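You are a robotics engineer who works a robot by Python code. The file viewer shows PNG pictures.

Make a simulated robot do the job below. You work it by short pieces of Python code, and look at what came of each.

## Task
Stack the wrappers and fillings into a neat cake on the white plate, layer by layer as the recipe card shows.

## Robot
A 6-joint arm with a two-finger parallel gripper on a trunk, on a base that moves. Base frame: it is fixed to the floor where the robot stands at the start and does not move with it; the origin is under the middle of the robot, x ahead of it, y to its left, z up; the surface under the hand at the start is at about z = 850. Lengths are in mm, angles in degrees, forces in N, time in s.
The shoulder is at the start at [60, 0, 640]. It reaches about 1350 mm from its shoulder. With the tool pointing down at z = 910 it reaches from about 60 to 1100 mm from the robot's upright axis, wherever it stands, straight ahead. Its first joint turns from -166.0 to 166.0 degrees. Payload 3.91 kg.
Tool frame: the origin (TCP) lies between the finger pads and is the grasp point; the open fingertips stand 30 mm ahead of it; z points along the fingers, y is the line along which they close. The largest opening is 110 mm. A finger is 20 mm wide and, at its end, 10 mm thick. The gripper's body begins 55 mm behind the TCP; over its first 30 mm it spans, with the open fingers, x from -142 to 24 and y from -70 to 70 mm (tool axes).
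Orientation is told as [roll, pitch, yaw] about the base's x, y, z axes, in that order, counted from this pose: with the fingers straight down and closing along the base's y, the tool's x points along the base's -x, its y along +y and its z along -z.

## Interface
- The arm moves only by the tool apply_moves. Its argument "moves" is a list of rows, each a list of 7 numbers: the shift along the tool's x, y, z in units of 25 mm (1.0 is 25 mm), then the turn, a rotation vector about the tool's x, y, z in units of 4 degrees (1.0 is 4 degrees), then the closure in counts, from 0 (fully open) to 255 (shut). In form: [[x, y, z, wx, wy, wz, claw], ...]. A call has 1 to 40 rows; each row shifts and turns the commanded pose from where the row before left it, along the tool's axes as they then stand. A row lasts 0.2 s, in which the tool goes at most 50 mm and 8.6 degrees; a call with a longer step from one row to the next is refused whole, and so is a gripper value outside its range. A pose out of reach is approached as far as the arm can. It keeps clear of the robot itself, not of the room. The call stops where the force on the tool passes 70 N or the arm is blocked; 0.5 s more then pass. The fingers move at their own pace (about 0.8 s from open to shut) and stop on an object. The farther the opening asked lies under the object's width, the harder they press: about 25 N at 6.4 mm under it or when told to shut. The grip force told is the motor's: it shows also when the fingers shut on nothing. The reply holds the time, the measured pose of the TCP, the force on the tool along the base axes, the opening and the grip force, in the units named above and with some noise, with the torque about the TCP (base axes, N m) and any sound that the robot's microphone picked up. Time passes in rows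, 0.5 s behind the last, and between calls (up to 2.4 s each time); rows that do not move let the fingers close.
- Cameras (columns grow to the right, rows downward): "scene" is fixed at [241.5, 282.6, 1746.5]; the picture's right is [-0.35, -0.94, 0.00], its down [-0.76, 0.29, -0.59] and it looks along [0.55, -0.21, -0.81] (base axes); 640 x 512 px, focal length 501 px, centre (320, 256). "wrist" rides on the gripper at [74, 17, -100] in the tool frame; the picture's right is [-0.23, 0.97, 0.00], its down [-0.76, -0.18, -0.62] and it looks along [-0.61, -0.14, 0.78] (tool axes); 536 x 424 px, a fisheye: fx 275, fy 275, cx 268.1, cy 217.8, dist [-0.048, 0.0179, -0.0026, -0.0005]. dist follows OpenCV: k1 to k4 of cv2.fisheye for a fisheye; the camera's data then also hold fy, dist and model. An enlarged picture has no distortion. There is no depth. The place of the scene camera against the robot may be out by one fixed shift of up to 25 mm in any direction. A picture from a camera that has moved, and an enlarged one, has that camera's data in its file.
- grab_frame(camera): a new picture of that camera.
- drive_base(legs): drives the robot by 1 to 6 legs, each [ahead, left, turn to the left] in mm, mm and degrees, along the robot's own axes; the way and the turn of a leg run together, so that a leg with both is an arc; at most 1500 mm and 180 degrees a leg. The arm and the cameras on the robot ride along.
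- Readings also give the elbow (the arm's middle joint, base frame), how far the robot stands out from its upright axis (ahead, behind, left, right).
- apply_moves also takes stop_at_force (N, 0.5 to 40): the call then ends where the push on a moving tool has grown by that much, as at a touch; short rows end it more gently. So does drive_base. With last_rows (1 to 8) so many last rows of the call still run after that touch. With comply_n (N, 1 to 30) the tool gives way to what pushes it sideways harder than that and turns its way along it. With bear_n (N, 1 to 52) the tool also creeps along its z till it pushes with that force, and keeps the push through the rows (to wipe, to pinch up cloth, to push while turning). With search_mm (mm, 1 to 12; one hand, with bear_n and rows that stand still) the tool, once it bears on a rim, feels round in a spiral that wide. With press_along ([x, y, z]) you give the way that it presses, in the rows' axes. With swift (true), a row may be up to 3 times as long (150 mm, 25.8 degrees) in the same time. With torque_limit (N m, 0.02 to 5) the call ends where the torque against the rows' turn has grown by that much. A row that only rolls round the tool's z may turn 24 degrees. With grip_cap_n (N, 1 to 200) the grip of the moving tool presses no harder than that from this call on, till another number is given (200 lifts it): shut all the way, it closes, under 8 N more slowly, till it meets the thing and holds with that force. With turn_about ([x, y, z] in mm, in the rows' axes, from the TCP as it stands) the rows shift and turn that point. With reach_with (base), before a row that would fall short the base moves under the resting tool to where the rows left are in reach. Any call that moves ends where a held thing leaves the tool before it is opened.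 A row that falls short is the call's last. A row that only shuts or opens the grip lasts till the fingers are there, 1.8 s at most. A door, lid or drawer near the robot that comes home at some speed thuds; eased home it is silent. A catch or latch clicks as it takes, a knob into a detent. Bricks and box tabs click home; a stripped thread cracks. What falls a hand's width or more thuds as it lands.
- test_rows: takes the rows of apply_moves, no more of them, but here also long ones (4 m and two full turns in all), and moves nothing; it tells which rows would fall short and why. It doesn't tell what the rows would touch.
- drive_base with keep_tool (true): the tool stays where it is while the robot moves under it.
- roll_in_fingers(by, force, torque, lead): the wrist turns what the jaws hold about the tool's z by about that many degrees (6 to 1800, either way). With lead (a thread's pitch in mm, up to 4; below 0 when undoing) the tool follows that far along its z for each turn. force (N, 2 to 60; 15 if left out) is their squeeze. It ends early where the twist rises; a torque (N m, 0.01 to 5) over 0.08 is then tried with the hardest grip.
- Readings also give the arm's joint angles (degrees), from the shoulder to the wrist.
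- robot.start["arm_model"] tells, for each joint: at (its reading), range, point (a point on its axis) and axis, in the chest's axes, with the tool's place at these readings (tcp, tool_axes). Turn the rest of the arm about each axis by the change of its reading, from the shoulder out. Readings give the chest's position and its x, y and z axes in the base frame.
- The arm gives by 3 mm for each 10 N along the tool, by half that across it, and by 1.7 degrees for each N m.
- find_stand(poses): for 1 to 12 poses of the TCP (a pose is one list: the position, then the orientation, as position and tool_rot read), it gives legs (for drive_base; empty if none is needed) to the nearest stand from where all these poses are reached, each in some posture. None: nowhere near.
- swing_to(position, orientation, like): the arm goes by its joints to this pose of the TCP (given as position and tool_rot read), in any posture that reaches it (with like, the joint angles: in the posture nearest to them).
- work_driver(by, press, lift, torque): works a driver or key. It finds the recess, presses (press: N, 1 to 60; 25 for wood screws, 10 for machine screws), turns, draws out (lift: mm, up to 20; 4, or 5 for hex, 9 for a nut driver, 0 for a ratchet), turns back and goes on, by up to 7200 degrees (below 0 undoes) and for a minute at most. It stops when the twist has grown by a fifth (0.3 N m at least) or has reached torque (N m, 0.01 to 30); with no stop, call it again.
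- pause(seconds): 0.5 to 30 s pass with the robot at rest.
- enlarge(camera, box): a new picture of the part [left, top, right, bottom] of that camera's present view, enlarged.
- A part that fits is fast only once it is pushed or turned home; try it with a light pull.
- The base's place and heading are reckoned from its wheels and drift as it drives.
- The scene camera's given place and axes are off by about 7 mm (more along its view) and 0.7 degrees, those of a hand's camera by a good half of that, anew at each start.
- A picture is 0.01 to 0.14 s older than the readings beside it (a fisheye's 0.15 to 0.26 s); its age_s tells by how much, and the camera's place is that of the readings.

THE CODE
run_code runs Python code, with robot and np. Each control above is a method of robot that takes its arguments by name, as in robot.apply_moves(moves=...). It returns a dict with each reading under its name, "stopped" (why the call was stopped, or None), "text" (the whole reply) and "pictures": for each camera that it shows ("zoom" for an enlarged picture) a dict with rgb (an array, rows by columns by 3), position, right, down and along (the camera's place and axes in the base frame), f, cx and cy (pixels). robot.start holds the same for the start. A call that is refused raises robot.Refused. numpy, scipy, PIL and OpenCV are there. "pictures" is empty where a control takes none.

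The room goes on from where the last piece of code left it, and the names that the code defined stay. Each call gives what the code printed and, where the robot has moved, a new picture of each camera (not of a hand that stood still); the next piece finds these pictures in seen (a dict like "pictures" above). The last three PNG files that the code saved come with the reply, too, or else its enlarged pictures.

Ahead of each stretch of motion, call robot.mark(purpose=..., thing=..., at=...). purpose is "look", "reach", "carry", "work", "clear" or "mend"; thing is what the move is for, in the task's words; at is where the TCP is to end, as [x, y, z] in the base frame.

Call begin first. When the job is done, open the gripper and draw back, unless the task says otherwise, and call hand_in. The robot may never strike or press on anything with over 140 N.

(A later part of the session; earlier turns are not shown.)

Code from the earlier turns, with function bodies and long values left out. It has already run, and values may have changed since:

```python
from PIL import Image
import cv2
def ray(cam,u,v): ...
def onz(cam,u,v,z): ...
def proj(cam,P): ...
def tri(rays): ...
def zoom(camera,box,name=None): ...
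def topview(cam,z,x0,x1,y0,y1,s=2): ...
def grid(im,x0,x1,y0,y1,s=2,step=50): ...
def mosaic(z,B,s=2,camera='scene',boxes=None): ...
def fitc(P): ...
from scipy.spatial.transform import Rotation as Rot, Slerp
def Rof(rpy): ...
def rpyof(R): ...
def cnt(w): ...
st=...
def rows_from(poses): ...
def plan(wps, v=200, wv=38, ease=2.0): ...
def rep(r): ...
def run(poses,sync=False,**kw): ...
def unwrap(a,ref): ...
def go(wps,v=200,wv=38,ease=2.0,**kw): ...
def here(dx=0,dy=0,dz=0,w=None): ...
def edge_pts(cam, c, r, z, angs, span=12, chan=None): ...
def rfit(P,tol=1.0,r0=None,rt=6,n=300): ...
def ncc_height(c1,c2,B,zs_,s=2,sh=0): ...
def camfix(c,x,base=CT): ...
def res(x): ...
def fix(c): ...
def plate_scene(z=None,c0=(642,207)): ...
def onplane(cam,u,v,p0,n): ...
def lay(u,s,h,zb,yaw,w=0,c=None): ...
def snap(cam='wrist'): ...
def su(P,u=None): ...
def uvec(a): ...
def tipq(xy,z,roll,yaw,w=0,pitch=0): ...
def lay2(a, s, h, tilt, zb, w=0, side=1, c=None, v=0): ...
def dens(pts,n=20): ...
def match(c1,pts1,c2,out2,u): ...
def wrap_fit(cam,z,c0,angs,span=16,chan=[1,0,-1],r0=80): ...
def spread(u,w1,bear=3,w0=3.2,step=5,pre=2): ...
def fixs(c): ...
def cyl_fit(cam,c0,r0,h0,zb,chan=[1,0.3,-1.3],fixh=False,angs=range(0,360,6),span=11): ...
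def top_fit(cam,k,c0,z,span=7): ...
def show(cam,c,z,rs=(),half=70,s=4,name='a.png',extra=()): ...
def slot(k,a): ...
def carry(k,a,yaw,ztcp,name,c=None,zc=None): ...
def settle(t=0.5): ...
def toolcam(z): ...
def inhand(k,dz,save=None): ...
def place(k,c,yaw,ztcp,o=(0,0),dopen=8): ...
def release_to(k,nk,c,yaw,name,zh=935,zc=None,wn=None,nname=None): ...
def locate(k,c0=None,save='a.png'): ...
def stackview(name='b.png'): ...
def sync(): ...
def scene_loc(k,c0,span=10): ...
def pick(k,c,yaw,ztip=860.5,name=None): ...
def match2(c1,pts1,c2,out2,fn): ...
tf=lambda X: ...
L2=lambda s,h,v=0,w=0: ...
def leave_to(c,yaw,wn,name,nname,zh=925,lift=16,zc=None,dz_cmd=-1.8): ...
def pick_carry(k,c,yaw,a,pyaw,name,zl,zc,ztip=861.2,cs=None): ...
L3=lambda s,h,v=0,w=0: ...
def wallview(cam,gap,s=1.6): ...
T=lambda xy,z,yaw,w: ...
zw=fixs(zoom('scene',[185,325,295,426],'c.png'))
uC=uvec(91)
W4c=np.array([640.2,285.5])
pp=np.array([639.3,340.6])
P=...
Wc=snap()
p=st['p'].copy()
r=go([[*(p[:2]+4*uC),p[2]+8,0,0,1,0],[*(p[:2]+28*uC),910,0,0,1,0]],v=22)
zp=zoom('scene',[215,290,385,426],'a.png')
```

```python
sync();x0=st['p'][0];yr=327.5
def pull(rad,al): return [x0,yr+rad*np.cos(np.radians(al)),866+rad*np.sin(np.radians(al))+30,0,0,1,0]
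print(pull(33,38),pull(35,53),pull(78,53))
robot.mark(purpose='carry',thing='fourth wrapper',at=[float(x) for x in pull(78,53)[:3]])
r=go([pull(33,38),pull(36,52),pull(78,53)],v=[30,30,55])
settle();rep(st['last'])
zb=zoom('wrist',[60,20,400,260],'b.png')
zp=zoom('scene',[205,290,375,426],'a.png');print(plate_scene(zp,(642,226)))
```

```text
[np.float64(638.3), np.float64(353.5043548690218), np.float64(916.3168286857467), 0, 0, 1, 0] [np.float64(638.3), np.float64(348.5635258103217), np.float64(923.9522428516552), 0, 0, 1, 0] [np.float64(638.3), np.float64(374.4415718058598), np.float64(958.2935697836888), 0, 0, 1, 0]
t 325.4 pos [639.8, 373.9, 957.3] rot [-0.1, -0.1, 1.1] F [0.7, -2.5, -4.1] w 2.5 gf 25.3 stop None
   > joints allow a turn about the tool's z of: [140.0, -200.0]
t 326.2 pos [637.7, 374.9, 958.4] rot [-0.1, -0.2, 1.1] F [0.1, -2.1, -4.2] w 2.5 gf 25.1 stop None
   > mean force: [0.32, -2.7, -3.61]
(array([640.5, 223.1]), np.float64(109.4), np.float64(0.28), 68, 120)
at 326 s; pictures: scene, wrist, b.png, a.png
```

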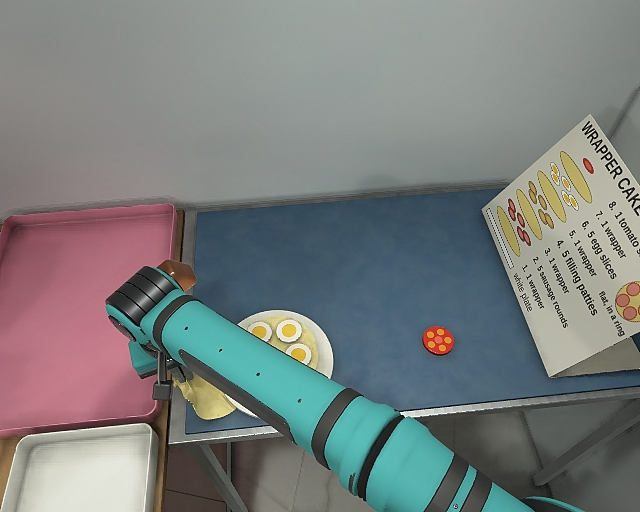

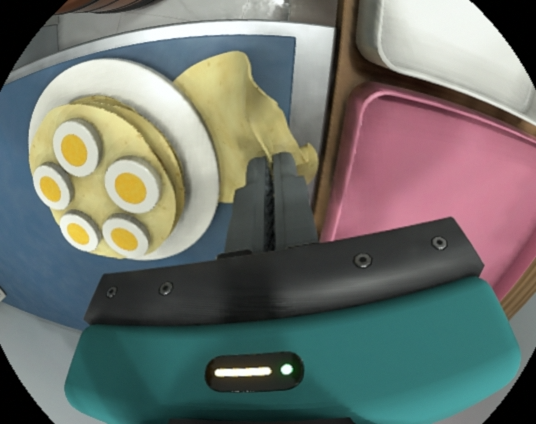

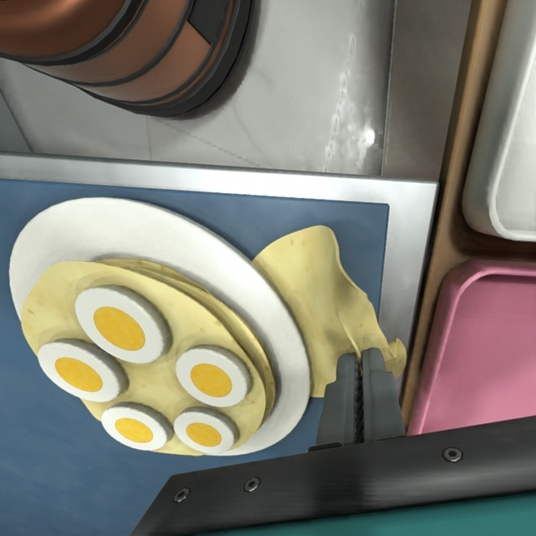

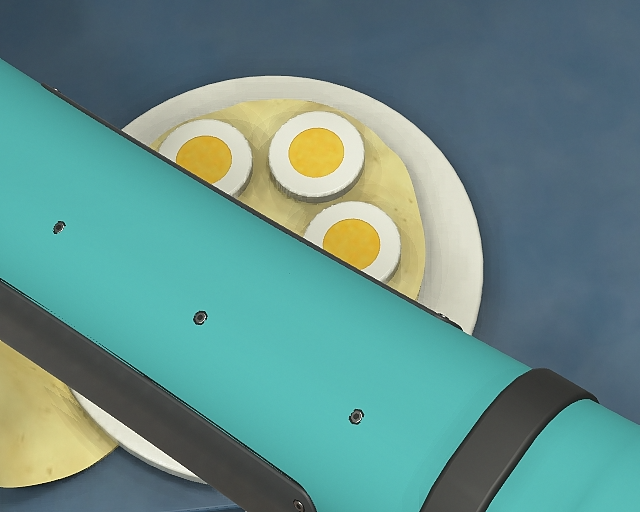

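```python
sync()
robot.mark(purpose='carry',thing='fourth wrapper',at=[638.,385.,1086.])
r=go([pull(135,54),[x0,406,1045,0,0,1,0],[x0,385,1086,0,0,1,0]],v=[70,70,80])
settle();rep(st['last'])
za=fixs(zoom('scene',[110,300,260,426],'a.png'))
zb=fix(zoom('wrist',[170,10,370,200],'b.png'))
zp=zoom('scene',[205,290,375,426],'c.png');print(plate_scene(zp,(641,224)))
r=st['last'];p=np.array(r['position']);R=Rof(r['tool_rot'])
Wc=snap();print(rfit(edge_pts(Wc,(640,218),110,868,range(0,360,3),10,chan=[0,0,1]),r0=110,rt=4))
```

```text
t 329.1 pos [638.7, 384.3, 1087.9] rot [-0.1, -0.1, 1.1] F [-0.1, 0.0, 0.6] w 2.5 gf 25.1 stop None
   > joints allow a turn about the tool's z of: [140.0, -200.0]
t 329.9 pos [638.8, 384.4, 1087.8] rot [-0.1, -0.1, 1.1] F [-0.4, 0.3, -0.3] w 2.5 gf 25.1 stop None
   > mean force: [0.01, -0.28, -0.47]
(array([640.1, 223.4]), np.float64(109.6), np.float64(0.3), 63, 120)
(array([641.1, 219.2]), np.float64(109.5), np.float64(0.39), 114, 120)
at 334 s; pictures: scene, wrist, a.png, b.png, c.png
```

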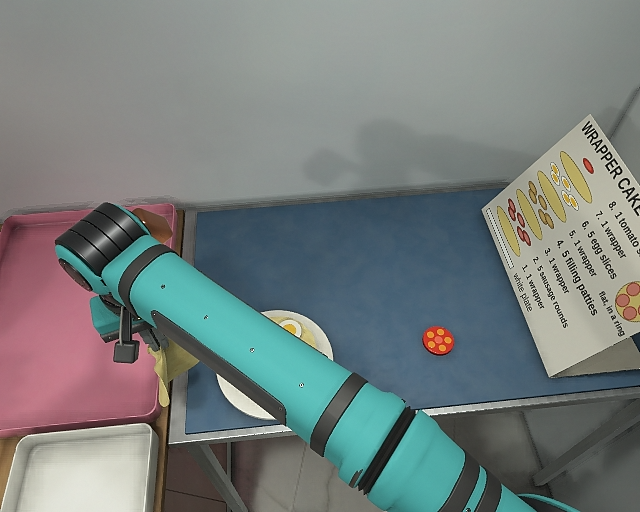

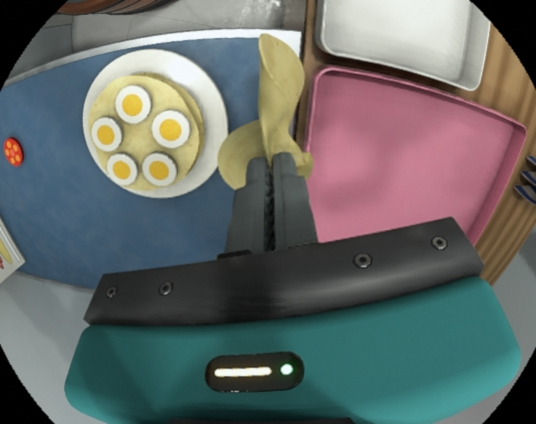

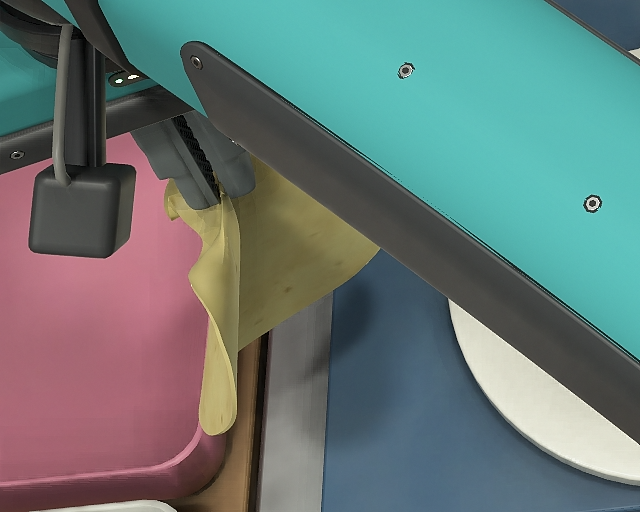

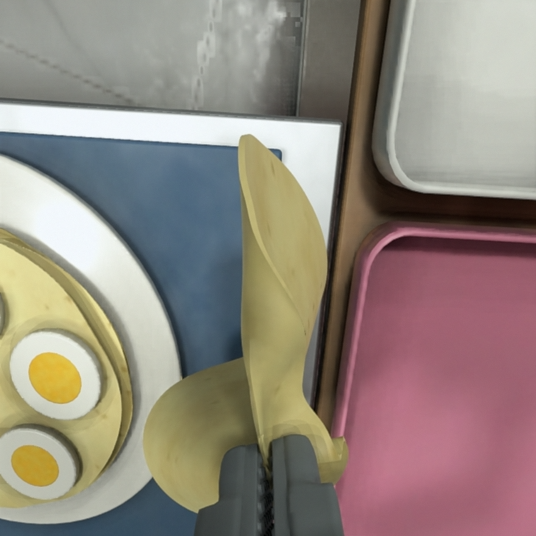

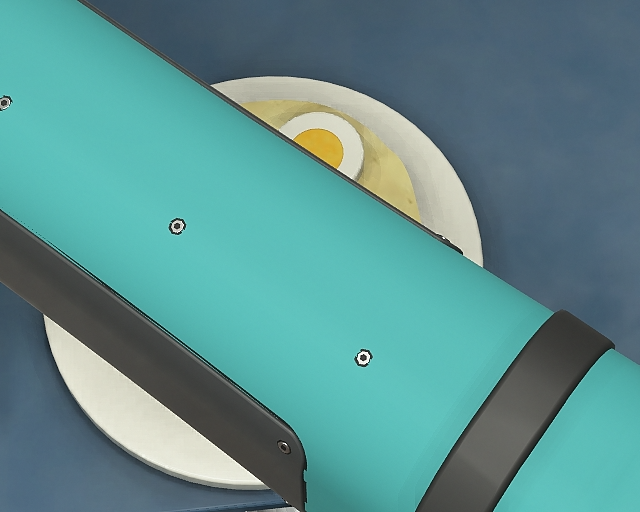

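```python
wo=[(243,358),(215,365),(185,378),(160,398),(146,425),(145,450),(155,478),(178,500),(198,512)]
match2(za,[(245,346),(290,322),(320,303),(345,286),(365,268),(380,250)],zb,wo,tf)
wo=[(312,335),(290,295),(262,245),(246,200),(240,160),(247,136),(262,142),(290,175),(315,215),(327,260),(322,300)]
print()
match2(za,[(192,283),(210,315),(225,350),(235,385),(232,420),(215,434),(202,420),(203,380),(208,340)],zb,wo,tf)
EG=[]
for a in (-53,19,91,163,235):
    f=top_fit(Wc,'e',np.array([640.5,218.5])+47*uvec(a),903,span=7);EG.append(f[0]);print(a,f)
print(np.mean(EG,0))
show(Wc,(640.5,218.5),897,rs=[80],half=120,s=3.2,name='c.png')
z=zoom('scene',[135,325,215,410],'a.png')
```

```text
(245, 346) ('near', array([30.,  5., 46.]), np.float64(27.9))
(290, 322) ('near', array([ 9., -4., 95.]), np.float64(14.7))
(320, 303) ('near', array([ -4., -10., 127.]), np.float64(3.7))
(345, 286) [array([ -5., -21., 124.])]
(365, 268) [array([ -3., -32., 109.])]
(380, 250) [array([ -2., -41.,  97.])]

(192, 283) ('near', array([31., 19.,  6.]), np.float64(0.1))
(210, 315) [array([ 56.,  12., -14.])]
(225, 350) [array([67., 11., -7.])]
(235, 385) [array([73., 13., 11.]), array([ 18.,  32., 129.])]
(232, 420) ('near', array([46., 30., 98.]), np.float64(0.9))
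(215, 434) ('near', array([ 47.,  34., 100.]), np.float64(8.9))
(202, 420) ('near', array([50., 33., 77.]), np.float64(10.0))
(203, 380) ('near', array([53., 27., 40.]), np.float64(2.1))
(208, 340) [array([ 71.,  12., -27.]), array([30., 26., 57.])]
-53 (array([671.4, 178.2]), np.float64(23.4), np.float64(0.28), 41, 72)
19 (array([688. , 231.8]), np.float64(23.4), np.float64(0.24), 54, 72)
91 (array([641.3, 267.3]), np.float64(23.4), np.float64(0.26), 59, 72)
163 (array([596.3, 232.5]), np.float64(23.4), np.float64(0.29), 61, 72)
235 (array([618.5, 179.1]), np.float64(23.4), np.float64(0.27), 50, 72)
[643.1  217.78]
at 335 s; pictures: c.png, a.png
```

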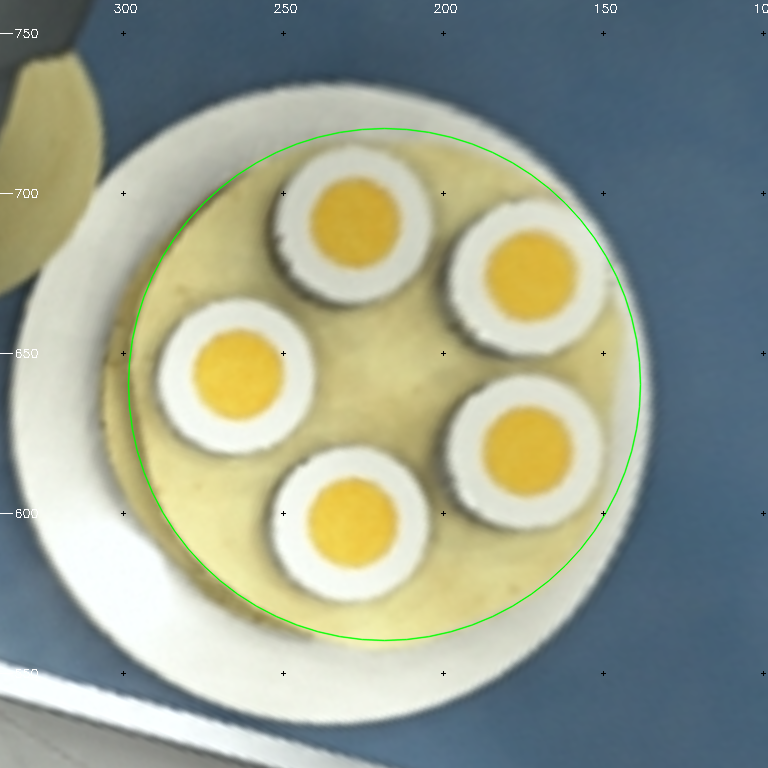

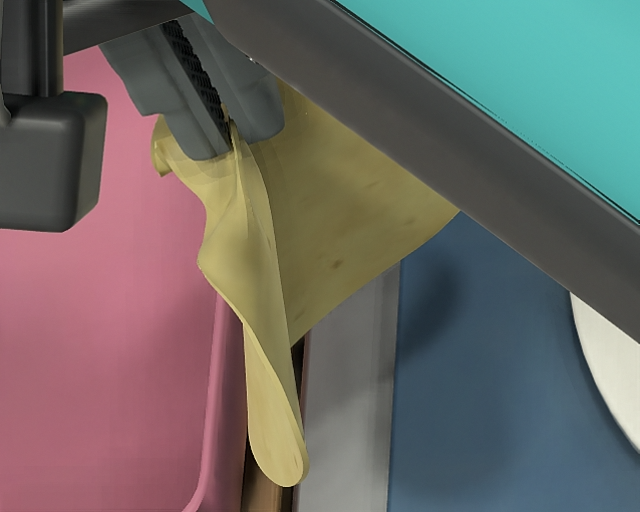

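```python
PC=np.array([641.3,218.2]);ZR=904.5
sync();st['rpy']=np.array(st['last']['tool_rot'],float)
L4=lambda s,h,v=0,w=0:lay2(91,s,h,0,ZR,side=1,v=v,w=w)
robot.mark(purpose='carry',thing='fourth wrapper',at=[float(x) for x in L4(45,3)[:3]])
r=go([L4(-30,150),L4(-62,142),L4(-46,120),L4(-22,102),L4(3,78)],v=[140,55,40,55,55])
settle()
za=fixs(zoom('scene',[205,300,345,420],'a.png'))
zb=zoom('wrist',[110,10,390,260],'b.png')
```

```text
t 340.2 pos [641.2, 221.1, 1013.1] rot [0.1, 0.4, 1.1] F [-0.7, 0.2, -0.2] w 2.5 gf 25.0 stop None
   > joints allow a turn about the tool's z of: [150.0, -190.0]
at 341 s; pictures: scene, wrist, a.png, b.png
```

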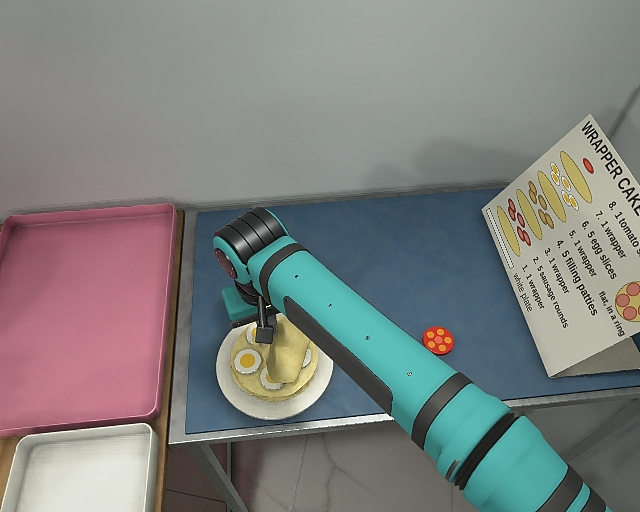

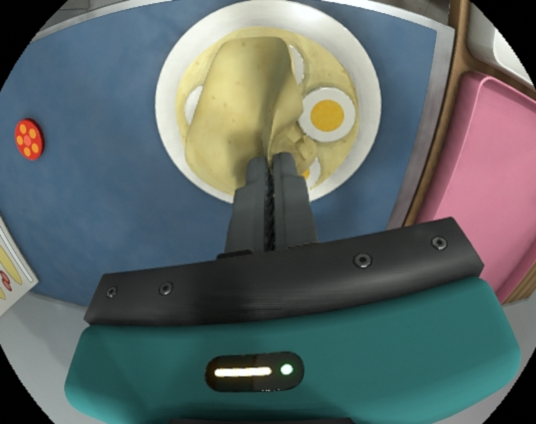

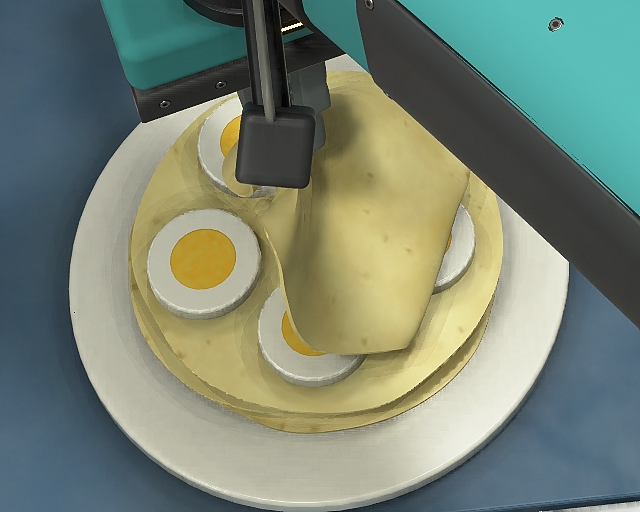

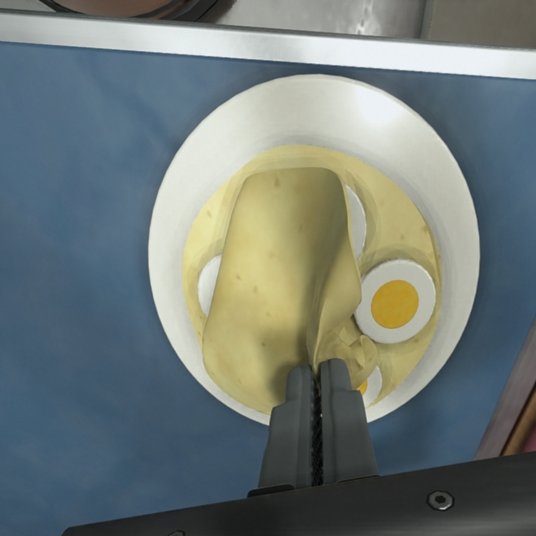

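```python
zbf=fix(zb)
def suz(X): 
    d=X[:2]-PC;return np.array([d@uC,d@uvec(181),X[2]-ZR]).round(1)
for a,b in [((408,348),(245,175)),((468,178),(203,345)),((383,273),(277,213)),((372,210),(272,293)),((335,352),(310,168))]:
    X,e=tri([ray(za,*a),ray(zbf,*b)]);print(a,suz(X),np.round(e,1))
z1=zoom('scene',[262,325,322,392],'a.png')
z2=zoom('wrist',[170,25,290,175],'b.png')
```

```text
(408, 348) [-15.5  76.   19.2] [1.9 1.9]
(468, 178) [-70.7   4.    1.7] [1.8 1.8]
(383, 273) [-6.6 62.3 66.9] [7.3 7.3]
(372, 210) [-14.6  34.7  62.4] [4.9 4.9]
(335, 352) [13.3 72.1 34.1] [1.6 1.6]
at 341 s; pictures: a.png, b.png
```

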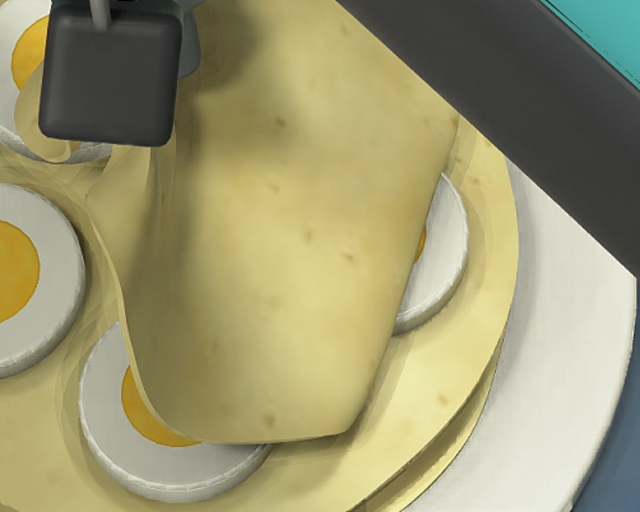

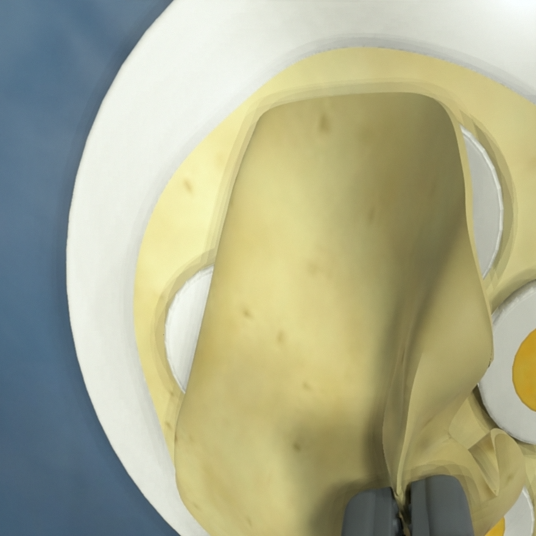

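```python
sync()
robot.mark(purpose='mend',thing='fourth wrapper',at=[float(x) for x in L4(6,12)[:3]])
r=go([L4(-12,112),L4(-45,133),L4(-95,128),L4(-98,105),L4(-75,82),L4(-42,64),L4(-16,42),L4(-2,22),L4(5,12)],v=[70,80,80,50,50,55,55,50,40])
settle()
za=fixs(zoom('scene',[215,310,355,426],'a.png'))
zb=zoom('wrist',[90,10,370,260],'b.png')
Wc=snap();show(Wc,PC-[0,20],904,rs=[80],half=130,s=3,name='c.png')
```

```text
t 346.5 pos [641.3, 223.7, 945.7] rot [-0.2, 0.0, 1.0] F [0.2, -0.5, 0.7] w 2.6 gf 25.3 stop None
   > joints allow a turn about the tool's z of: [150.0, -190.0]
at 347 s; pictures: scene, wrist, a.png, b.png, c.png
```

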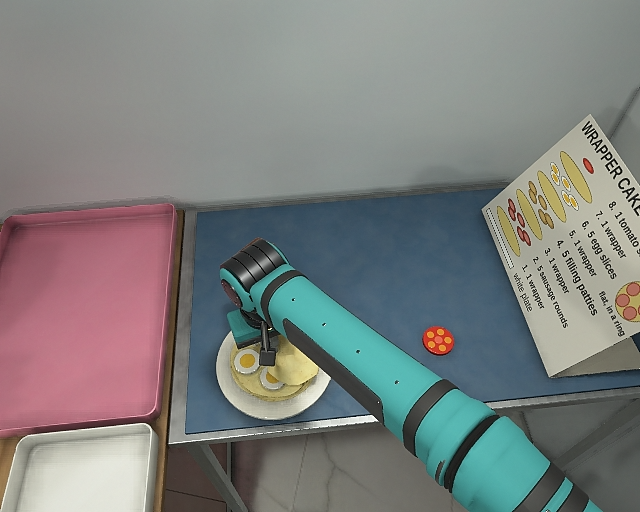

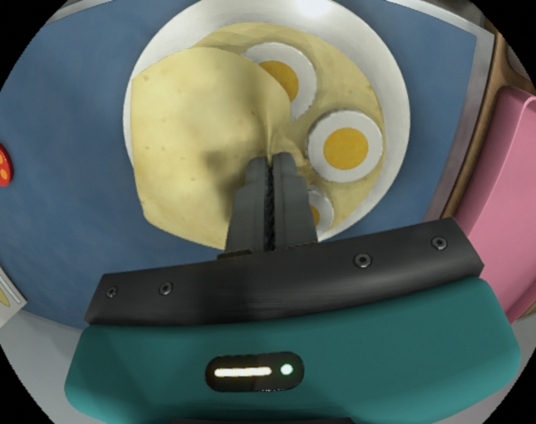

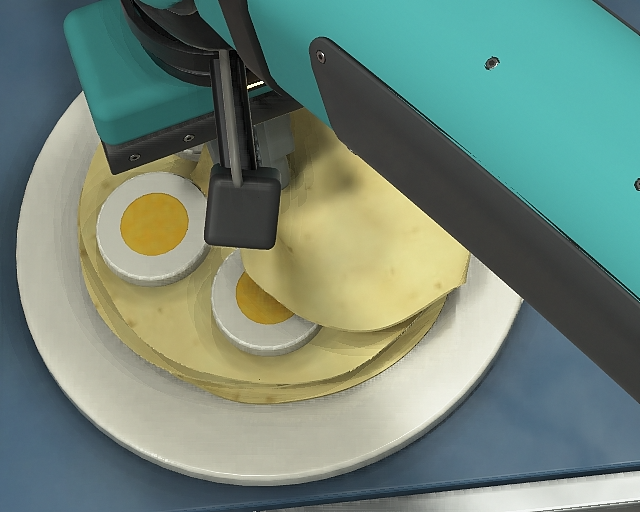

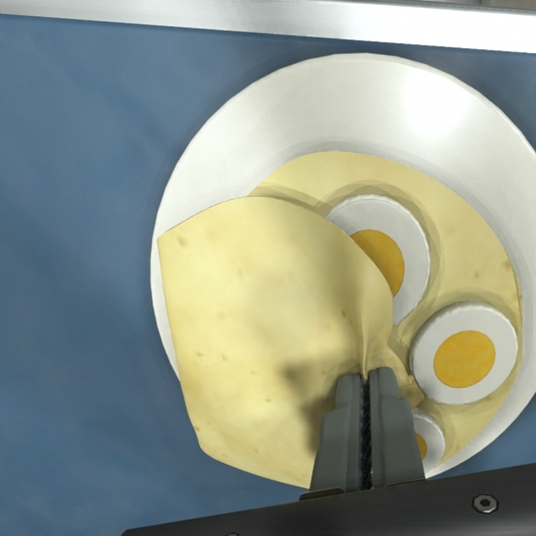

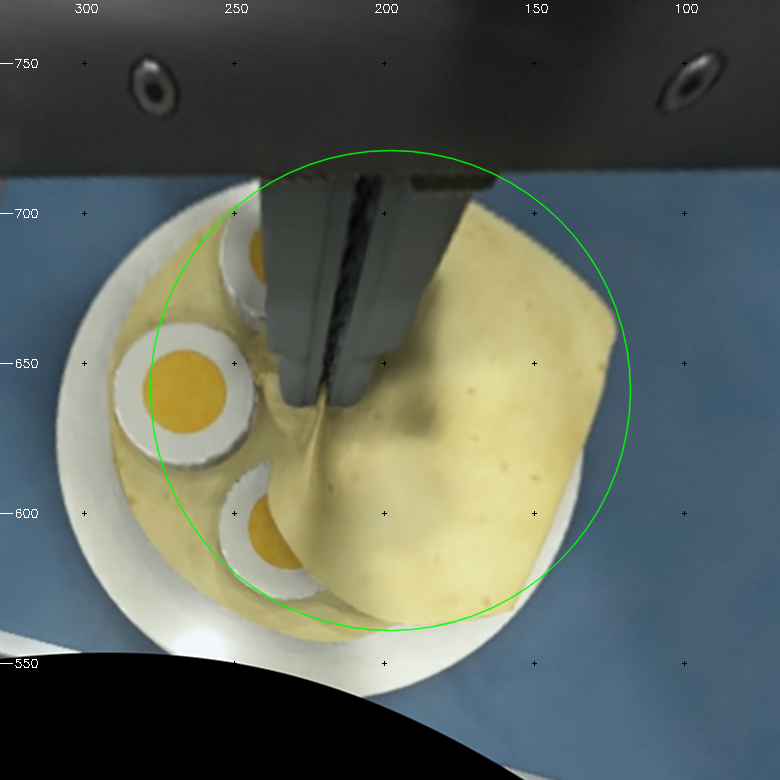

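```python
sync()
robot.mark(purpose='carry',thing='fourth wrapper',at=[float(x) for x in L4(38,13)[:3]])
r=go([L4(20,15),L4(38,13)],v=30)
settle()
za=fixs(zoom('scene',[205,305,345,426],'a.png'))
zb=zoom('wrist',[90,10,370,260],'b.png')
Wc=snap();show(Wc,PC,904,rs=[80],half=130,s=3,name='c.png')
```

```text
t 349.0 pos [640.0, 256.7, 946.5] rot [-0.2, 0.0, 1.1] F [0.5, 0.0, 0.3] w 2.6 gf 25.2 stop None
   > joints allow a turn about the tool's z of: [150.0, -190.0]
at 349 s; pictures: scene, wrist, a.png, b.png, c.png
```

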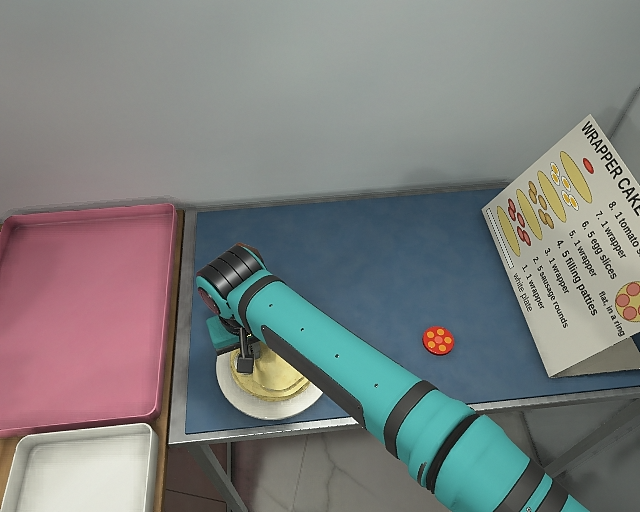

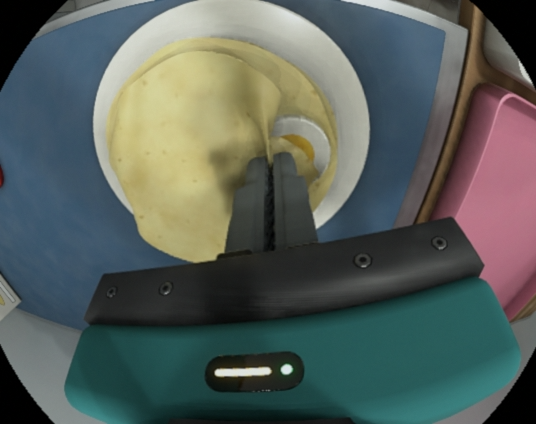

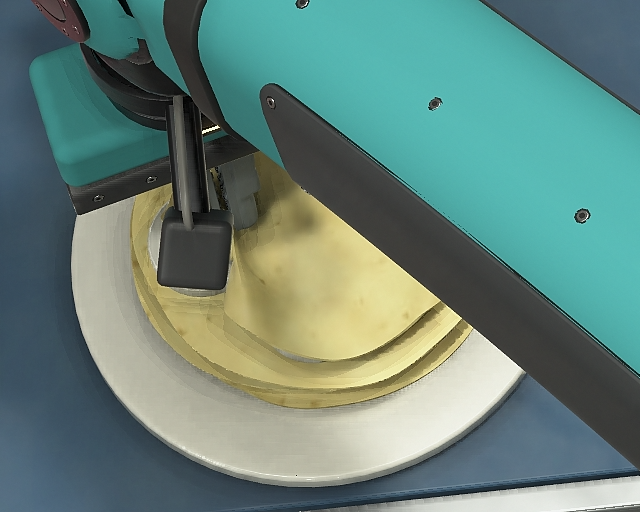

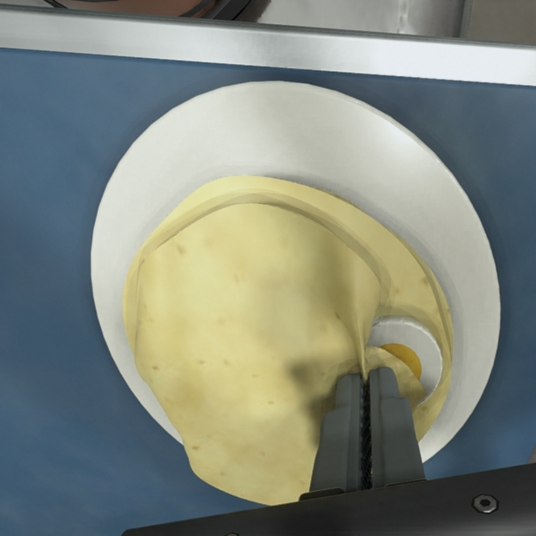

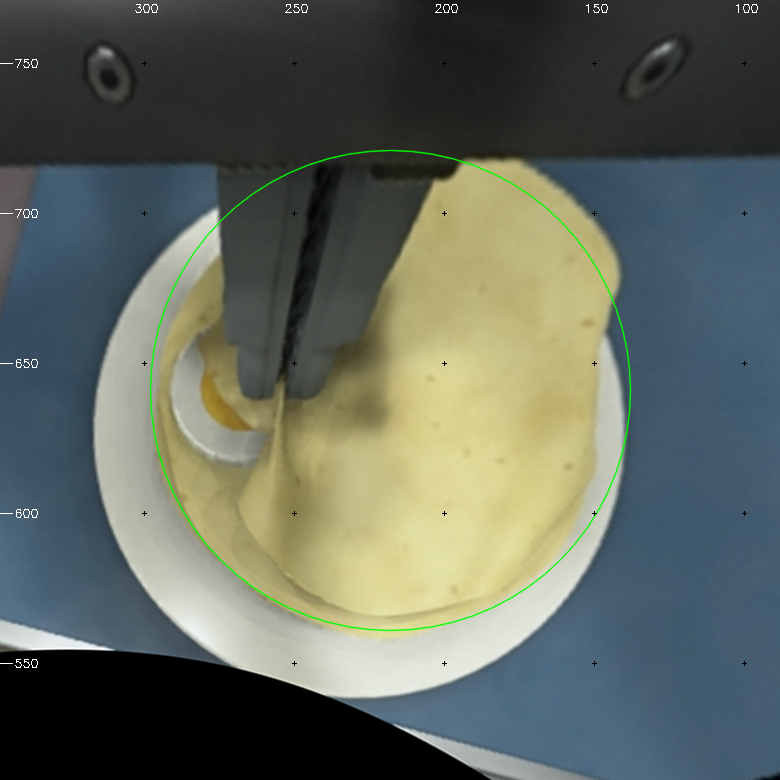

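```python
z1=zoom('wrist',[95,60,205,170],'a.png')
z2=zoom('wrist',[105,150,235,270],'b.png')
z3=zoom('wrist',[240,80,350,220],'c.png')
```

```text
at 349 s; pictures: a.png, b.png, c.png
```

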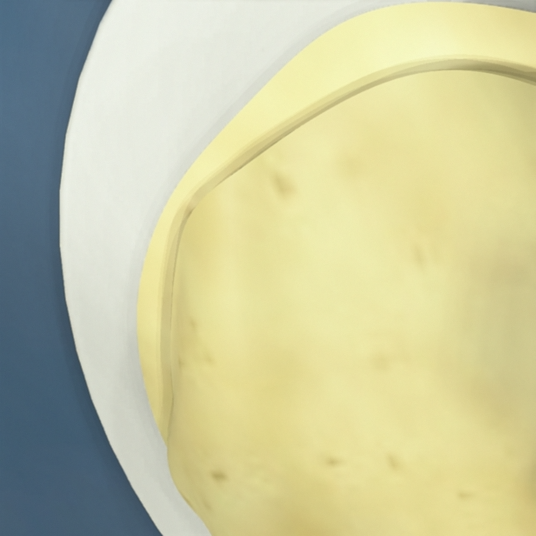

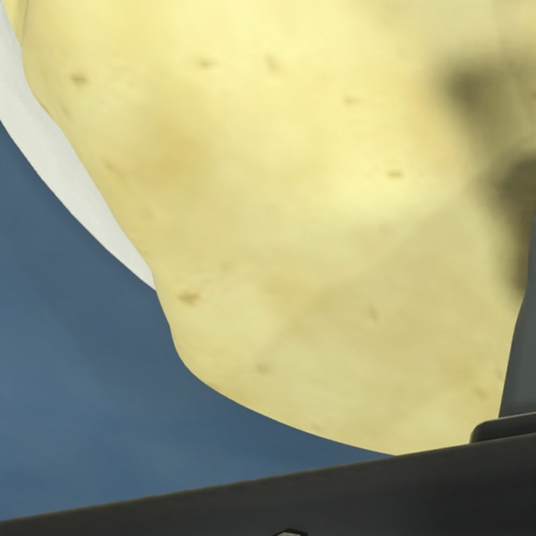

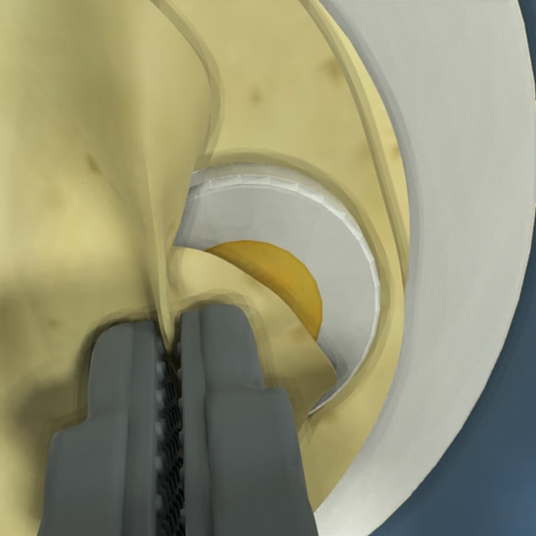

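```python
import glob,os
fs=sorted(glob.glob('*_zoom.png'));print(len(fs),fs[-70:])
def enh(im):
    g=im[...,2].astype(np.float32)/(im[...,0].astype(np.float32)+1);g2=im[...,1].astype(np.float32)
    h=g2/(cv2.GaussianBlur(g2,(0,0),9)+1)
    return np.clip(128+(h-1)*1500,0,255).astype(np.uint8)
Bc=(PC[0]-100,PC[0]+100,PC[1]-100,PC[1]+100)
zz=fix(zoom('wrist',[95,30,330,265]))
now=topview(zz,905,*Bc,4)
Image.fromarray(grid(np.dstack([enh(now)]*3),*Bc,4)).save('a.png')
Image.fromarray(grid(now,*Bc,4)).save('b.png')
```

```text
0 []
at 349 s; pictures: a.png, b.png
```

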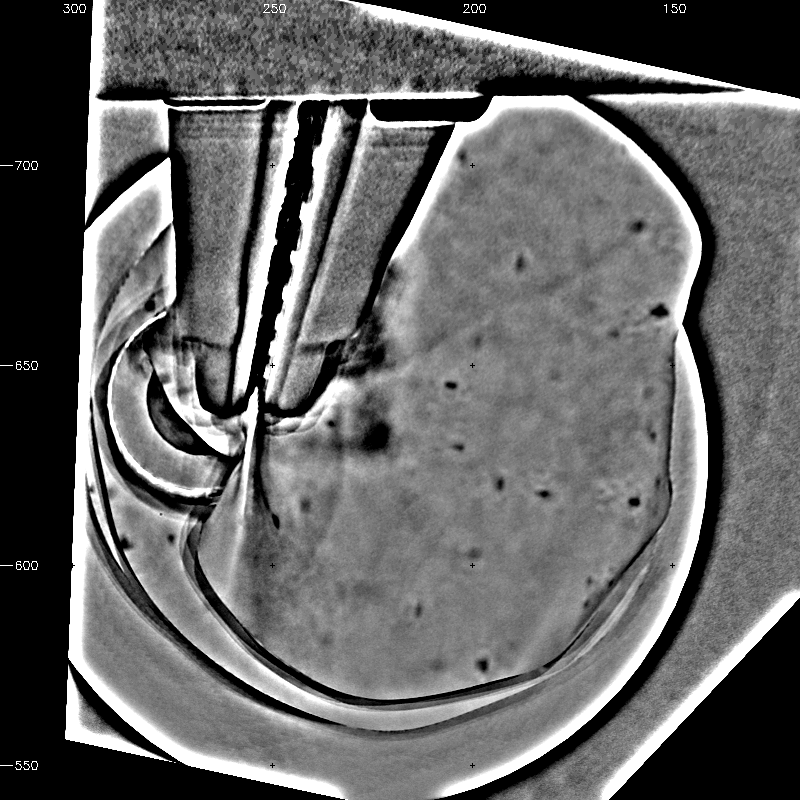

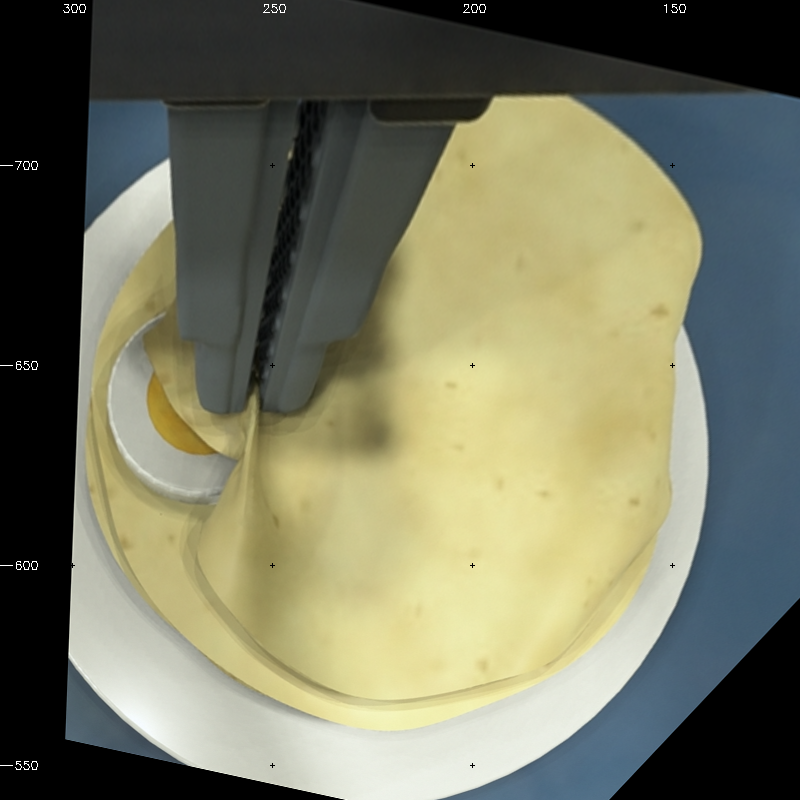

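```python
Bo=(640.2-100,640.2+100,286-100,286+100)
old=topview(zw,861,*Bo,4)
Image.fromarray(grid(np.dstack([enh(old)]*3),*Bo,4)).save('a.png')
zs3=fixs(zoom('scene',[225,325,315,410]))
sc_=topview(zs3,906,*Bc,4)
Image.fromarray(grid(np.dstack([enh(sc_)]*3),*Bc,4)).save('b.png')
Image.fromarray(grid(sc_,*Bc,4)).save('c.png')
```

```text
at 349 s; pictures: a.png, b.png, c.png
```

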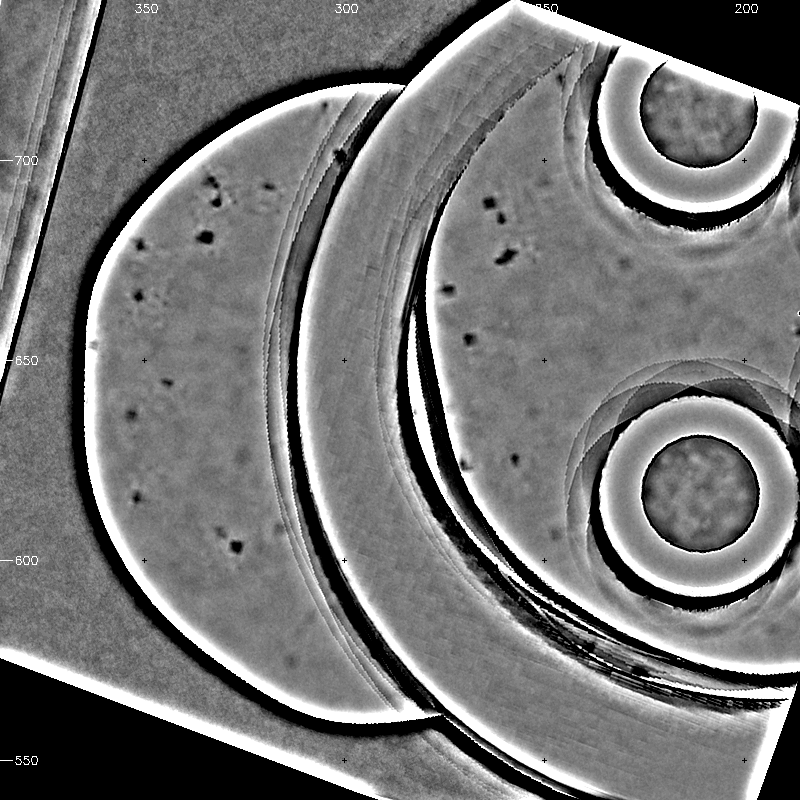

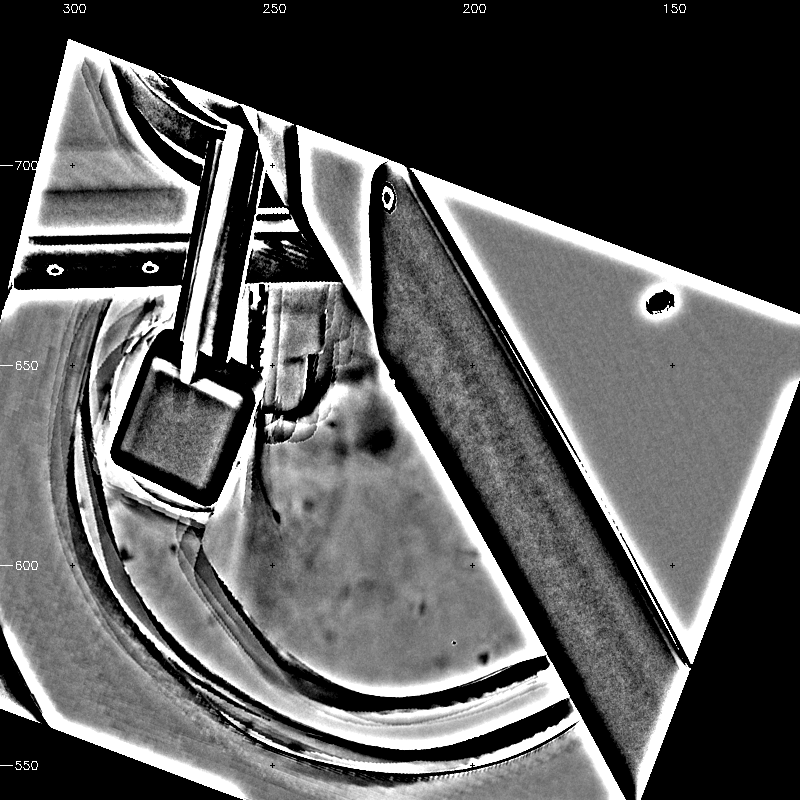

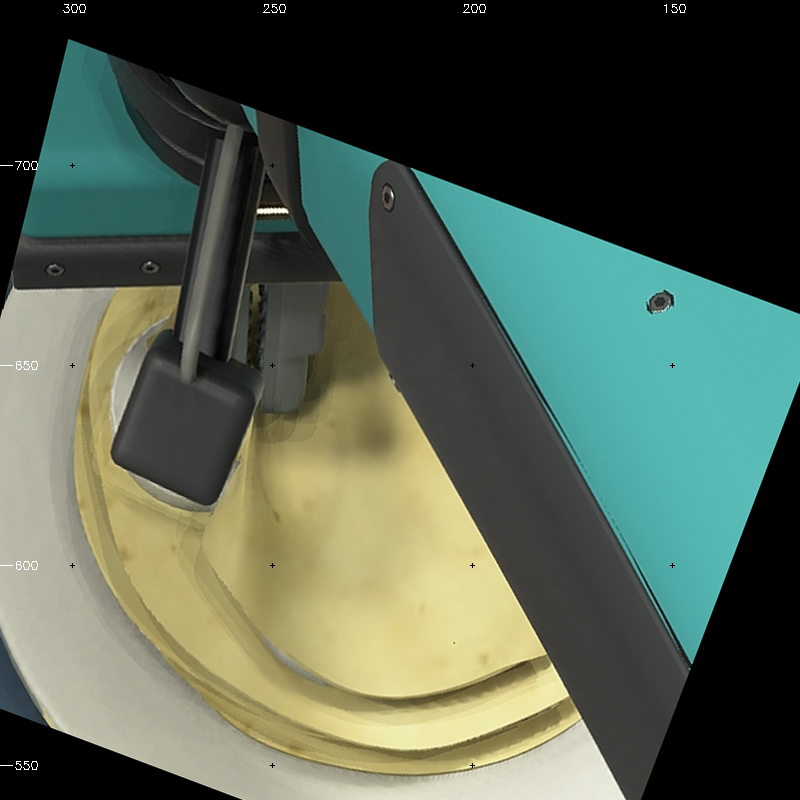

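```python
zc_=fixs(zoom('scene',[215,300,345,420]))
sp3=[(217,148),(170,205),(177,210),(186,226),(162,254),(180,275),(178,311),(224,325),(252,340),(324,335),(335,310),(318,268),(355,210),(413,231),(438,219),(481,176),(497,173),(489,190),(476,314),(345,139)]
T3=np.array([onz(zc_,*q,898)[:2] for q in sp3])-[639.5,200.5]
old4=np.array([(694,333),(689,332),(681,335),(679,351),(666,351),(644,344),(637,353),(616,352),(604,327),(693,319),(701,301),(608,316)],float)-[640.2,286]
now4=np.array([(616,159),(664,153),(685,158),(676,188),(618,182),(620,193),(645,205),(630,203),(575,197),(589,213),(611,249),(615,242),(702,203),(596,170),(632,155)],float)
def reg(A,B,rng,tol=3.):
    best=(0,)
    for th in rng:
        Rm=Rot.from_euler('z',th,degrees=True).as_matrix()[:2,:2];Ar=A@Rm.T
        for a in Ar:
            for b in B:
                t=b-a;D=np.linalg.norm((Ar+t)[:,None]-B[None],axis=2).min(0);sc=np.exp(-(D/tol)**2).sum()
                if sc>best[0]: best=(sc,th,t,Ar)
    return best
b1=reg(T3,old4,range(-180,180,1));print(b1[:3])
b2=reg(T3,now4,range(b1[1]-25,b1[1]+25,1));print(b2[:3])
Ar=b2[3]+b2[2];D=np.linalg.norm(Ar[:,None]-now4[None],axis=2)
for j in range(len(now4)): i=D[:,j].argmin();print(now4[j],Ar[i].round(0),D[i,j].round(1),np.linalg.norm(b2[3][i]).round(0))
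```

```text
(np.float64(8.299751539670968), -25, array([-1.52,  2.49]))
(np.float64(6.009274381295656), -20, array([648.62, 216.5 ]))
[616. 159.] [615. 156.] 3.6 70.0
[664. 153.] [675. 188.] 36.8 39.0
[685. 158.] [675. 188.] 31.5 39.0
[676. 188.] [675. 188.] 0.7 39.0
[618. 182.] [619. 181.] 1.1 46.0
[620. 193.] [622. 193.] 1.5 36.0
[645. 205.] [646. 206.] 1.2 11.0
[630. 203.] [622. 193.] 13.0 36.0
[575. 197.] [575. 197.] 0.0 76.0
[589. 213.] [575. 197.] 21.3 76.0
[611. 249.] [609. 251.] 2.9 52.0
[615. 242.] [615. 241.] 1.0 42.0
[702. 203.] [675. 188.] 30.6 39.0
[596. 170.] [615. 156.] 23.7 70.0
[632. 155.] [622. 154.] 9.8 68.0
at 349 s; pictures: 483_zoom.png
```

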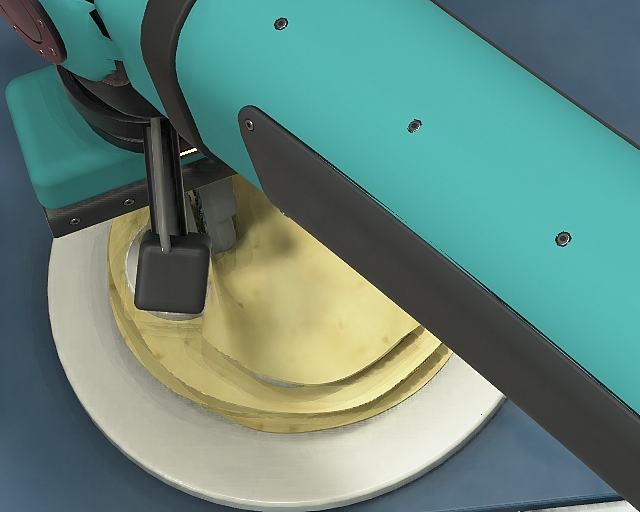

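```python
sync()
robot.mark(purpose='carry',thing='fourth wrapper',at=[638.5,260.,939.])
r=go([[639,259.5,944,0,0,-8,0],[638.5,260,939,0,0,-9,0]],v=15,wv=12)
settle()
def specks(cam,z):
    im=topview(cam,z,*Bc,4);g=im[...,1].astype(np.float32);h=cv2.GaussianBlur(g,(0,0),2)/(cv2.GaussianBlur(g,(0,0),9)+1)
    mn=cv2.erode(h,np.ones((15,15)));yy,xx=np.where((h==mn)&(h<0.978)&(h>0.88))
    P=np.c_[Bc[1]-yy/4,Bc[3]-xx/4];return im,P
zz=fix(zoom('wrist',[95,30,340,270]))
im,Pn=specks(zz,905)
Rm=Rot.from_euler('z',-20,degrees=True).as_matrix()[:2,:2]
b=reg(T3,Pn,range(-38,-10,1),tol=2.5);print(b[:3])
Image.fromarray(grid(np.dstack([enh(im)]*3),*Bc,4)).save('a.png')
show(zz,PC,905,rs=[80],half=100,s=4,name='b.png',extra=[(q,2.5) for q in b[3]+b[2]])
```

```text
t 351.4 pos [639.3, 259.0, 941.1] rot [-0.3, -0.1, -9.1] F [0.3, -1.4, 1.1] w 2.6 gf 25.2 stop None
   > joints allow a turn about the tool's z of: [140.0, -200.0]
(np.float64(8.80099642386882), -29, array([737.81, 180.7 ]))
at 352 s; pictures: scene, wrist, a.png, b.png
```

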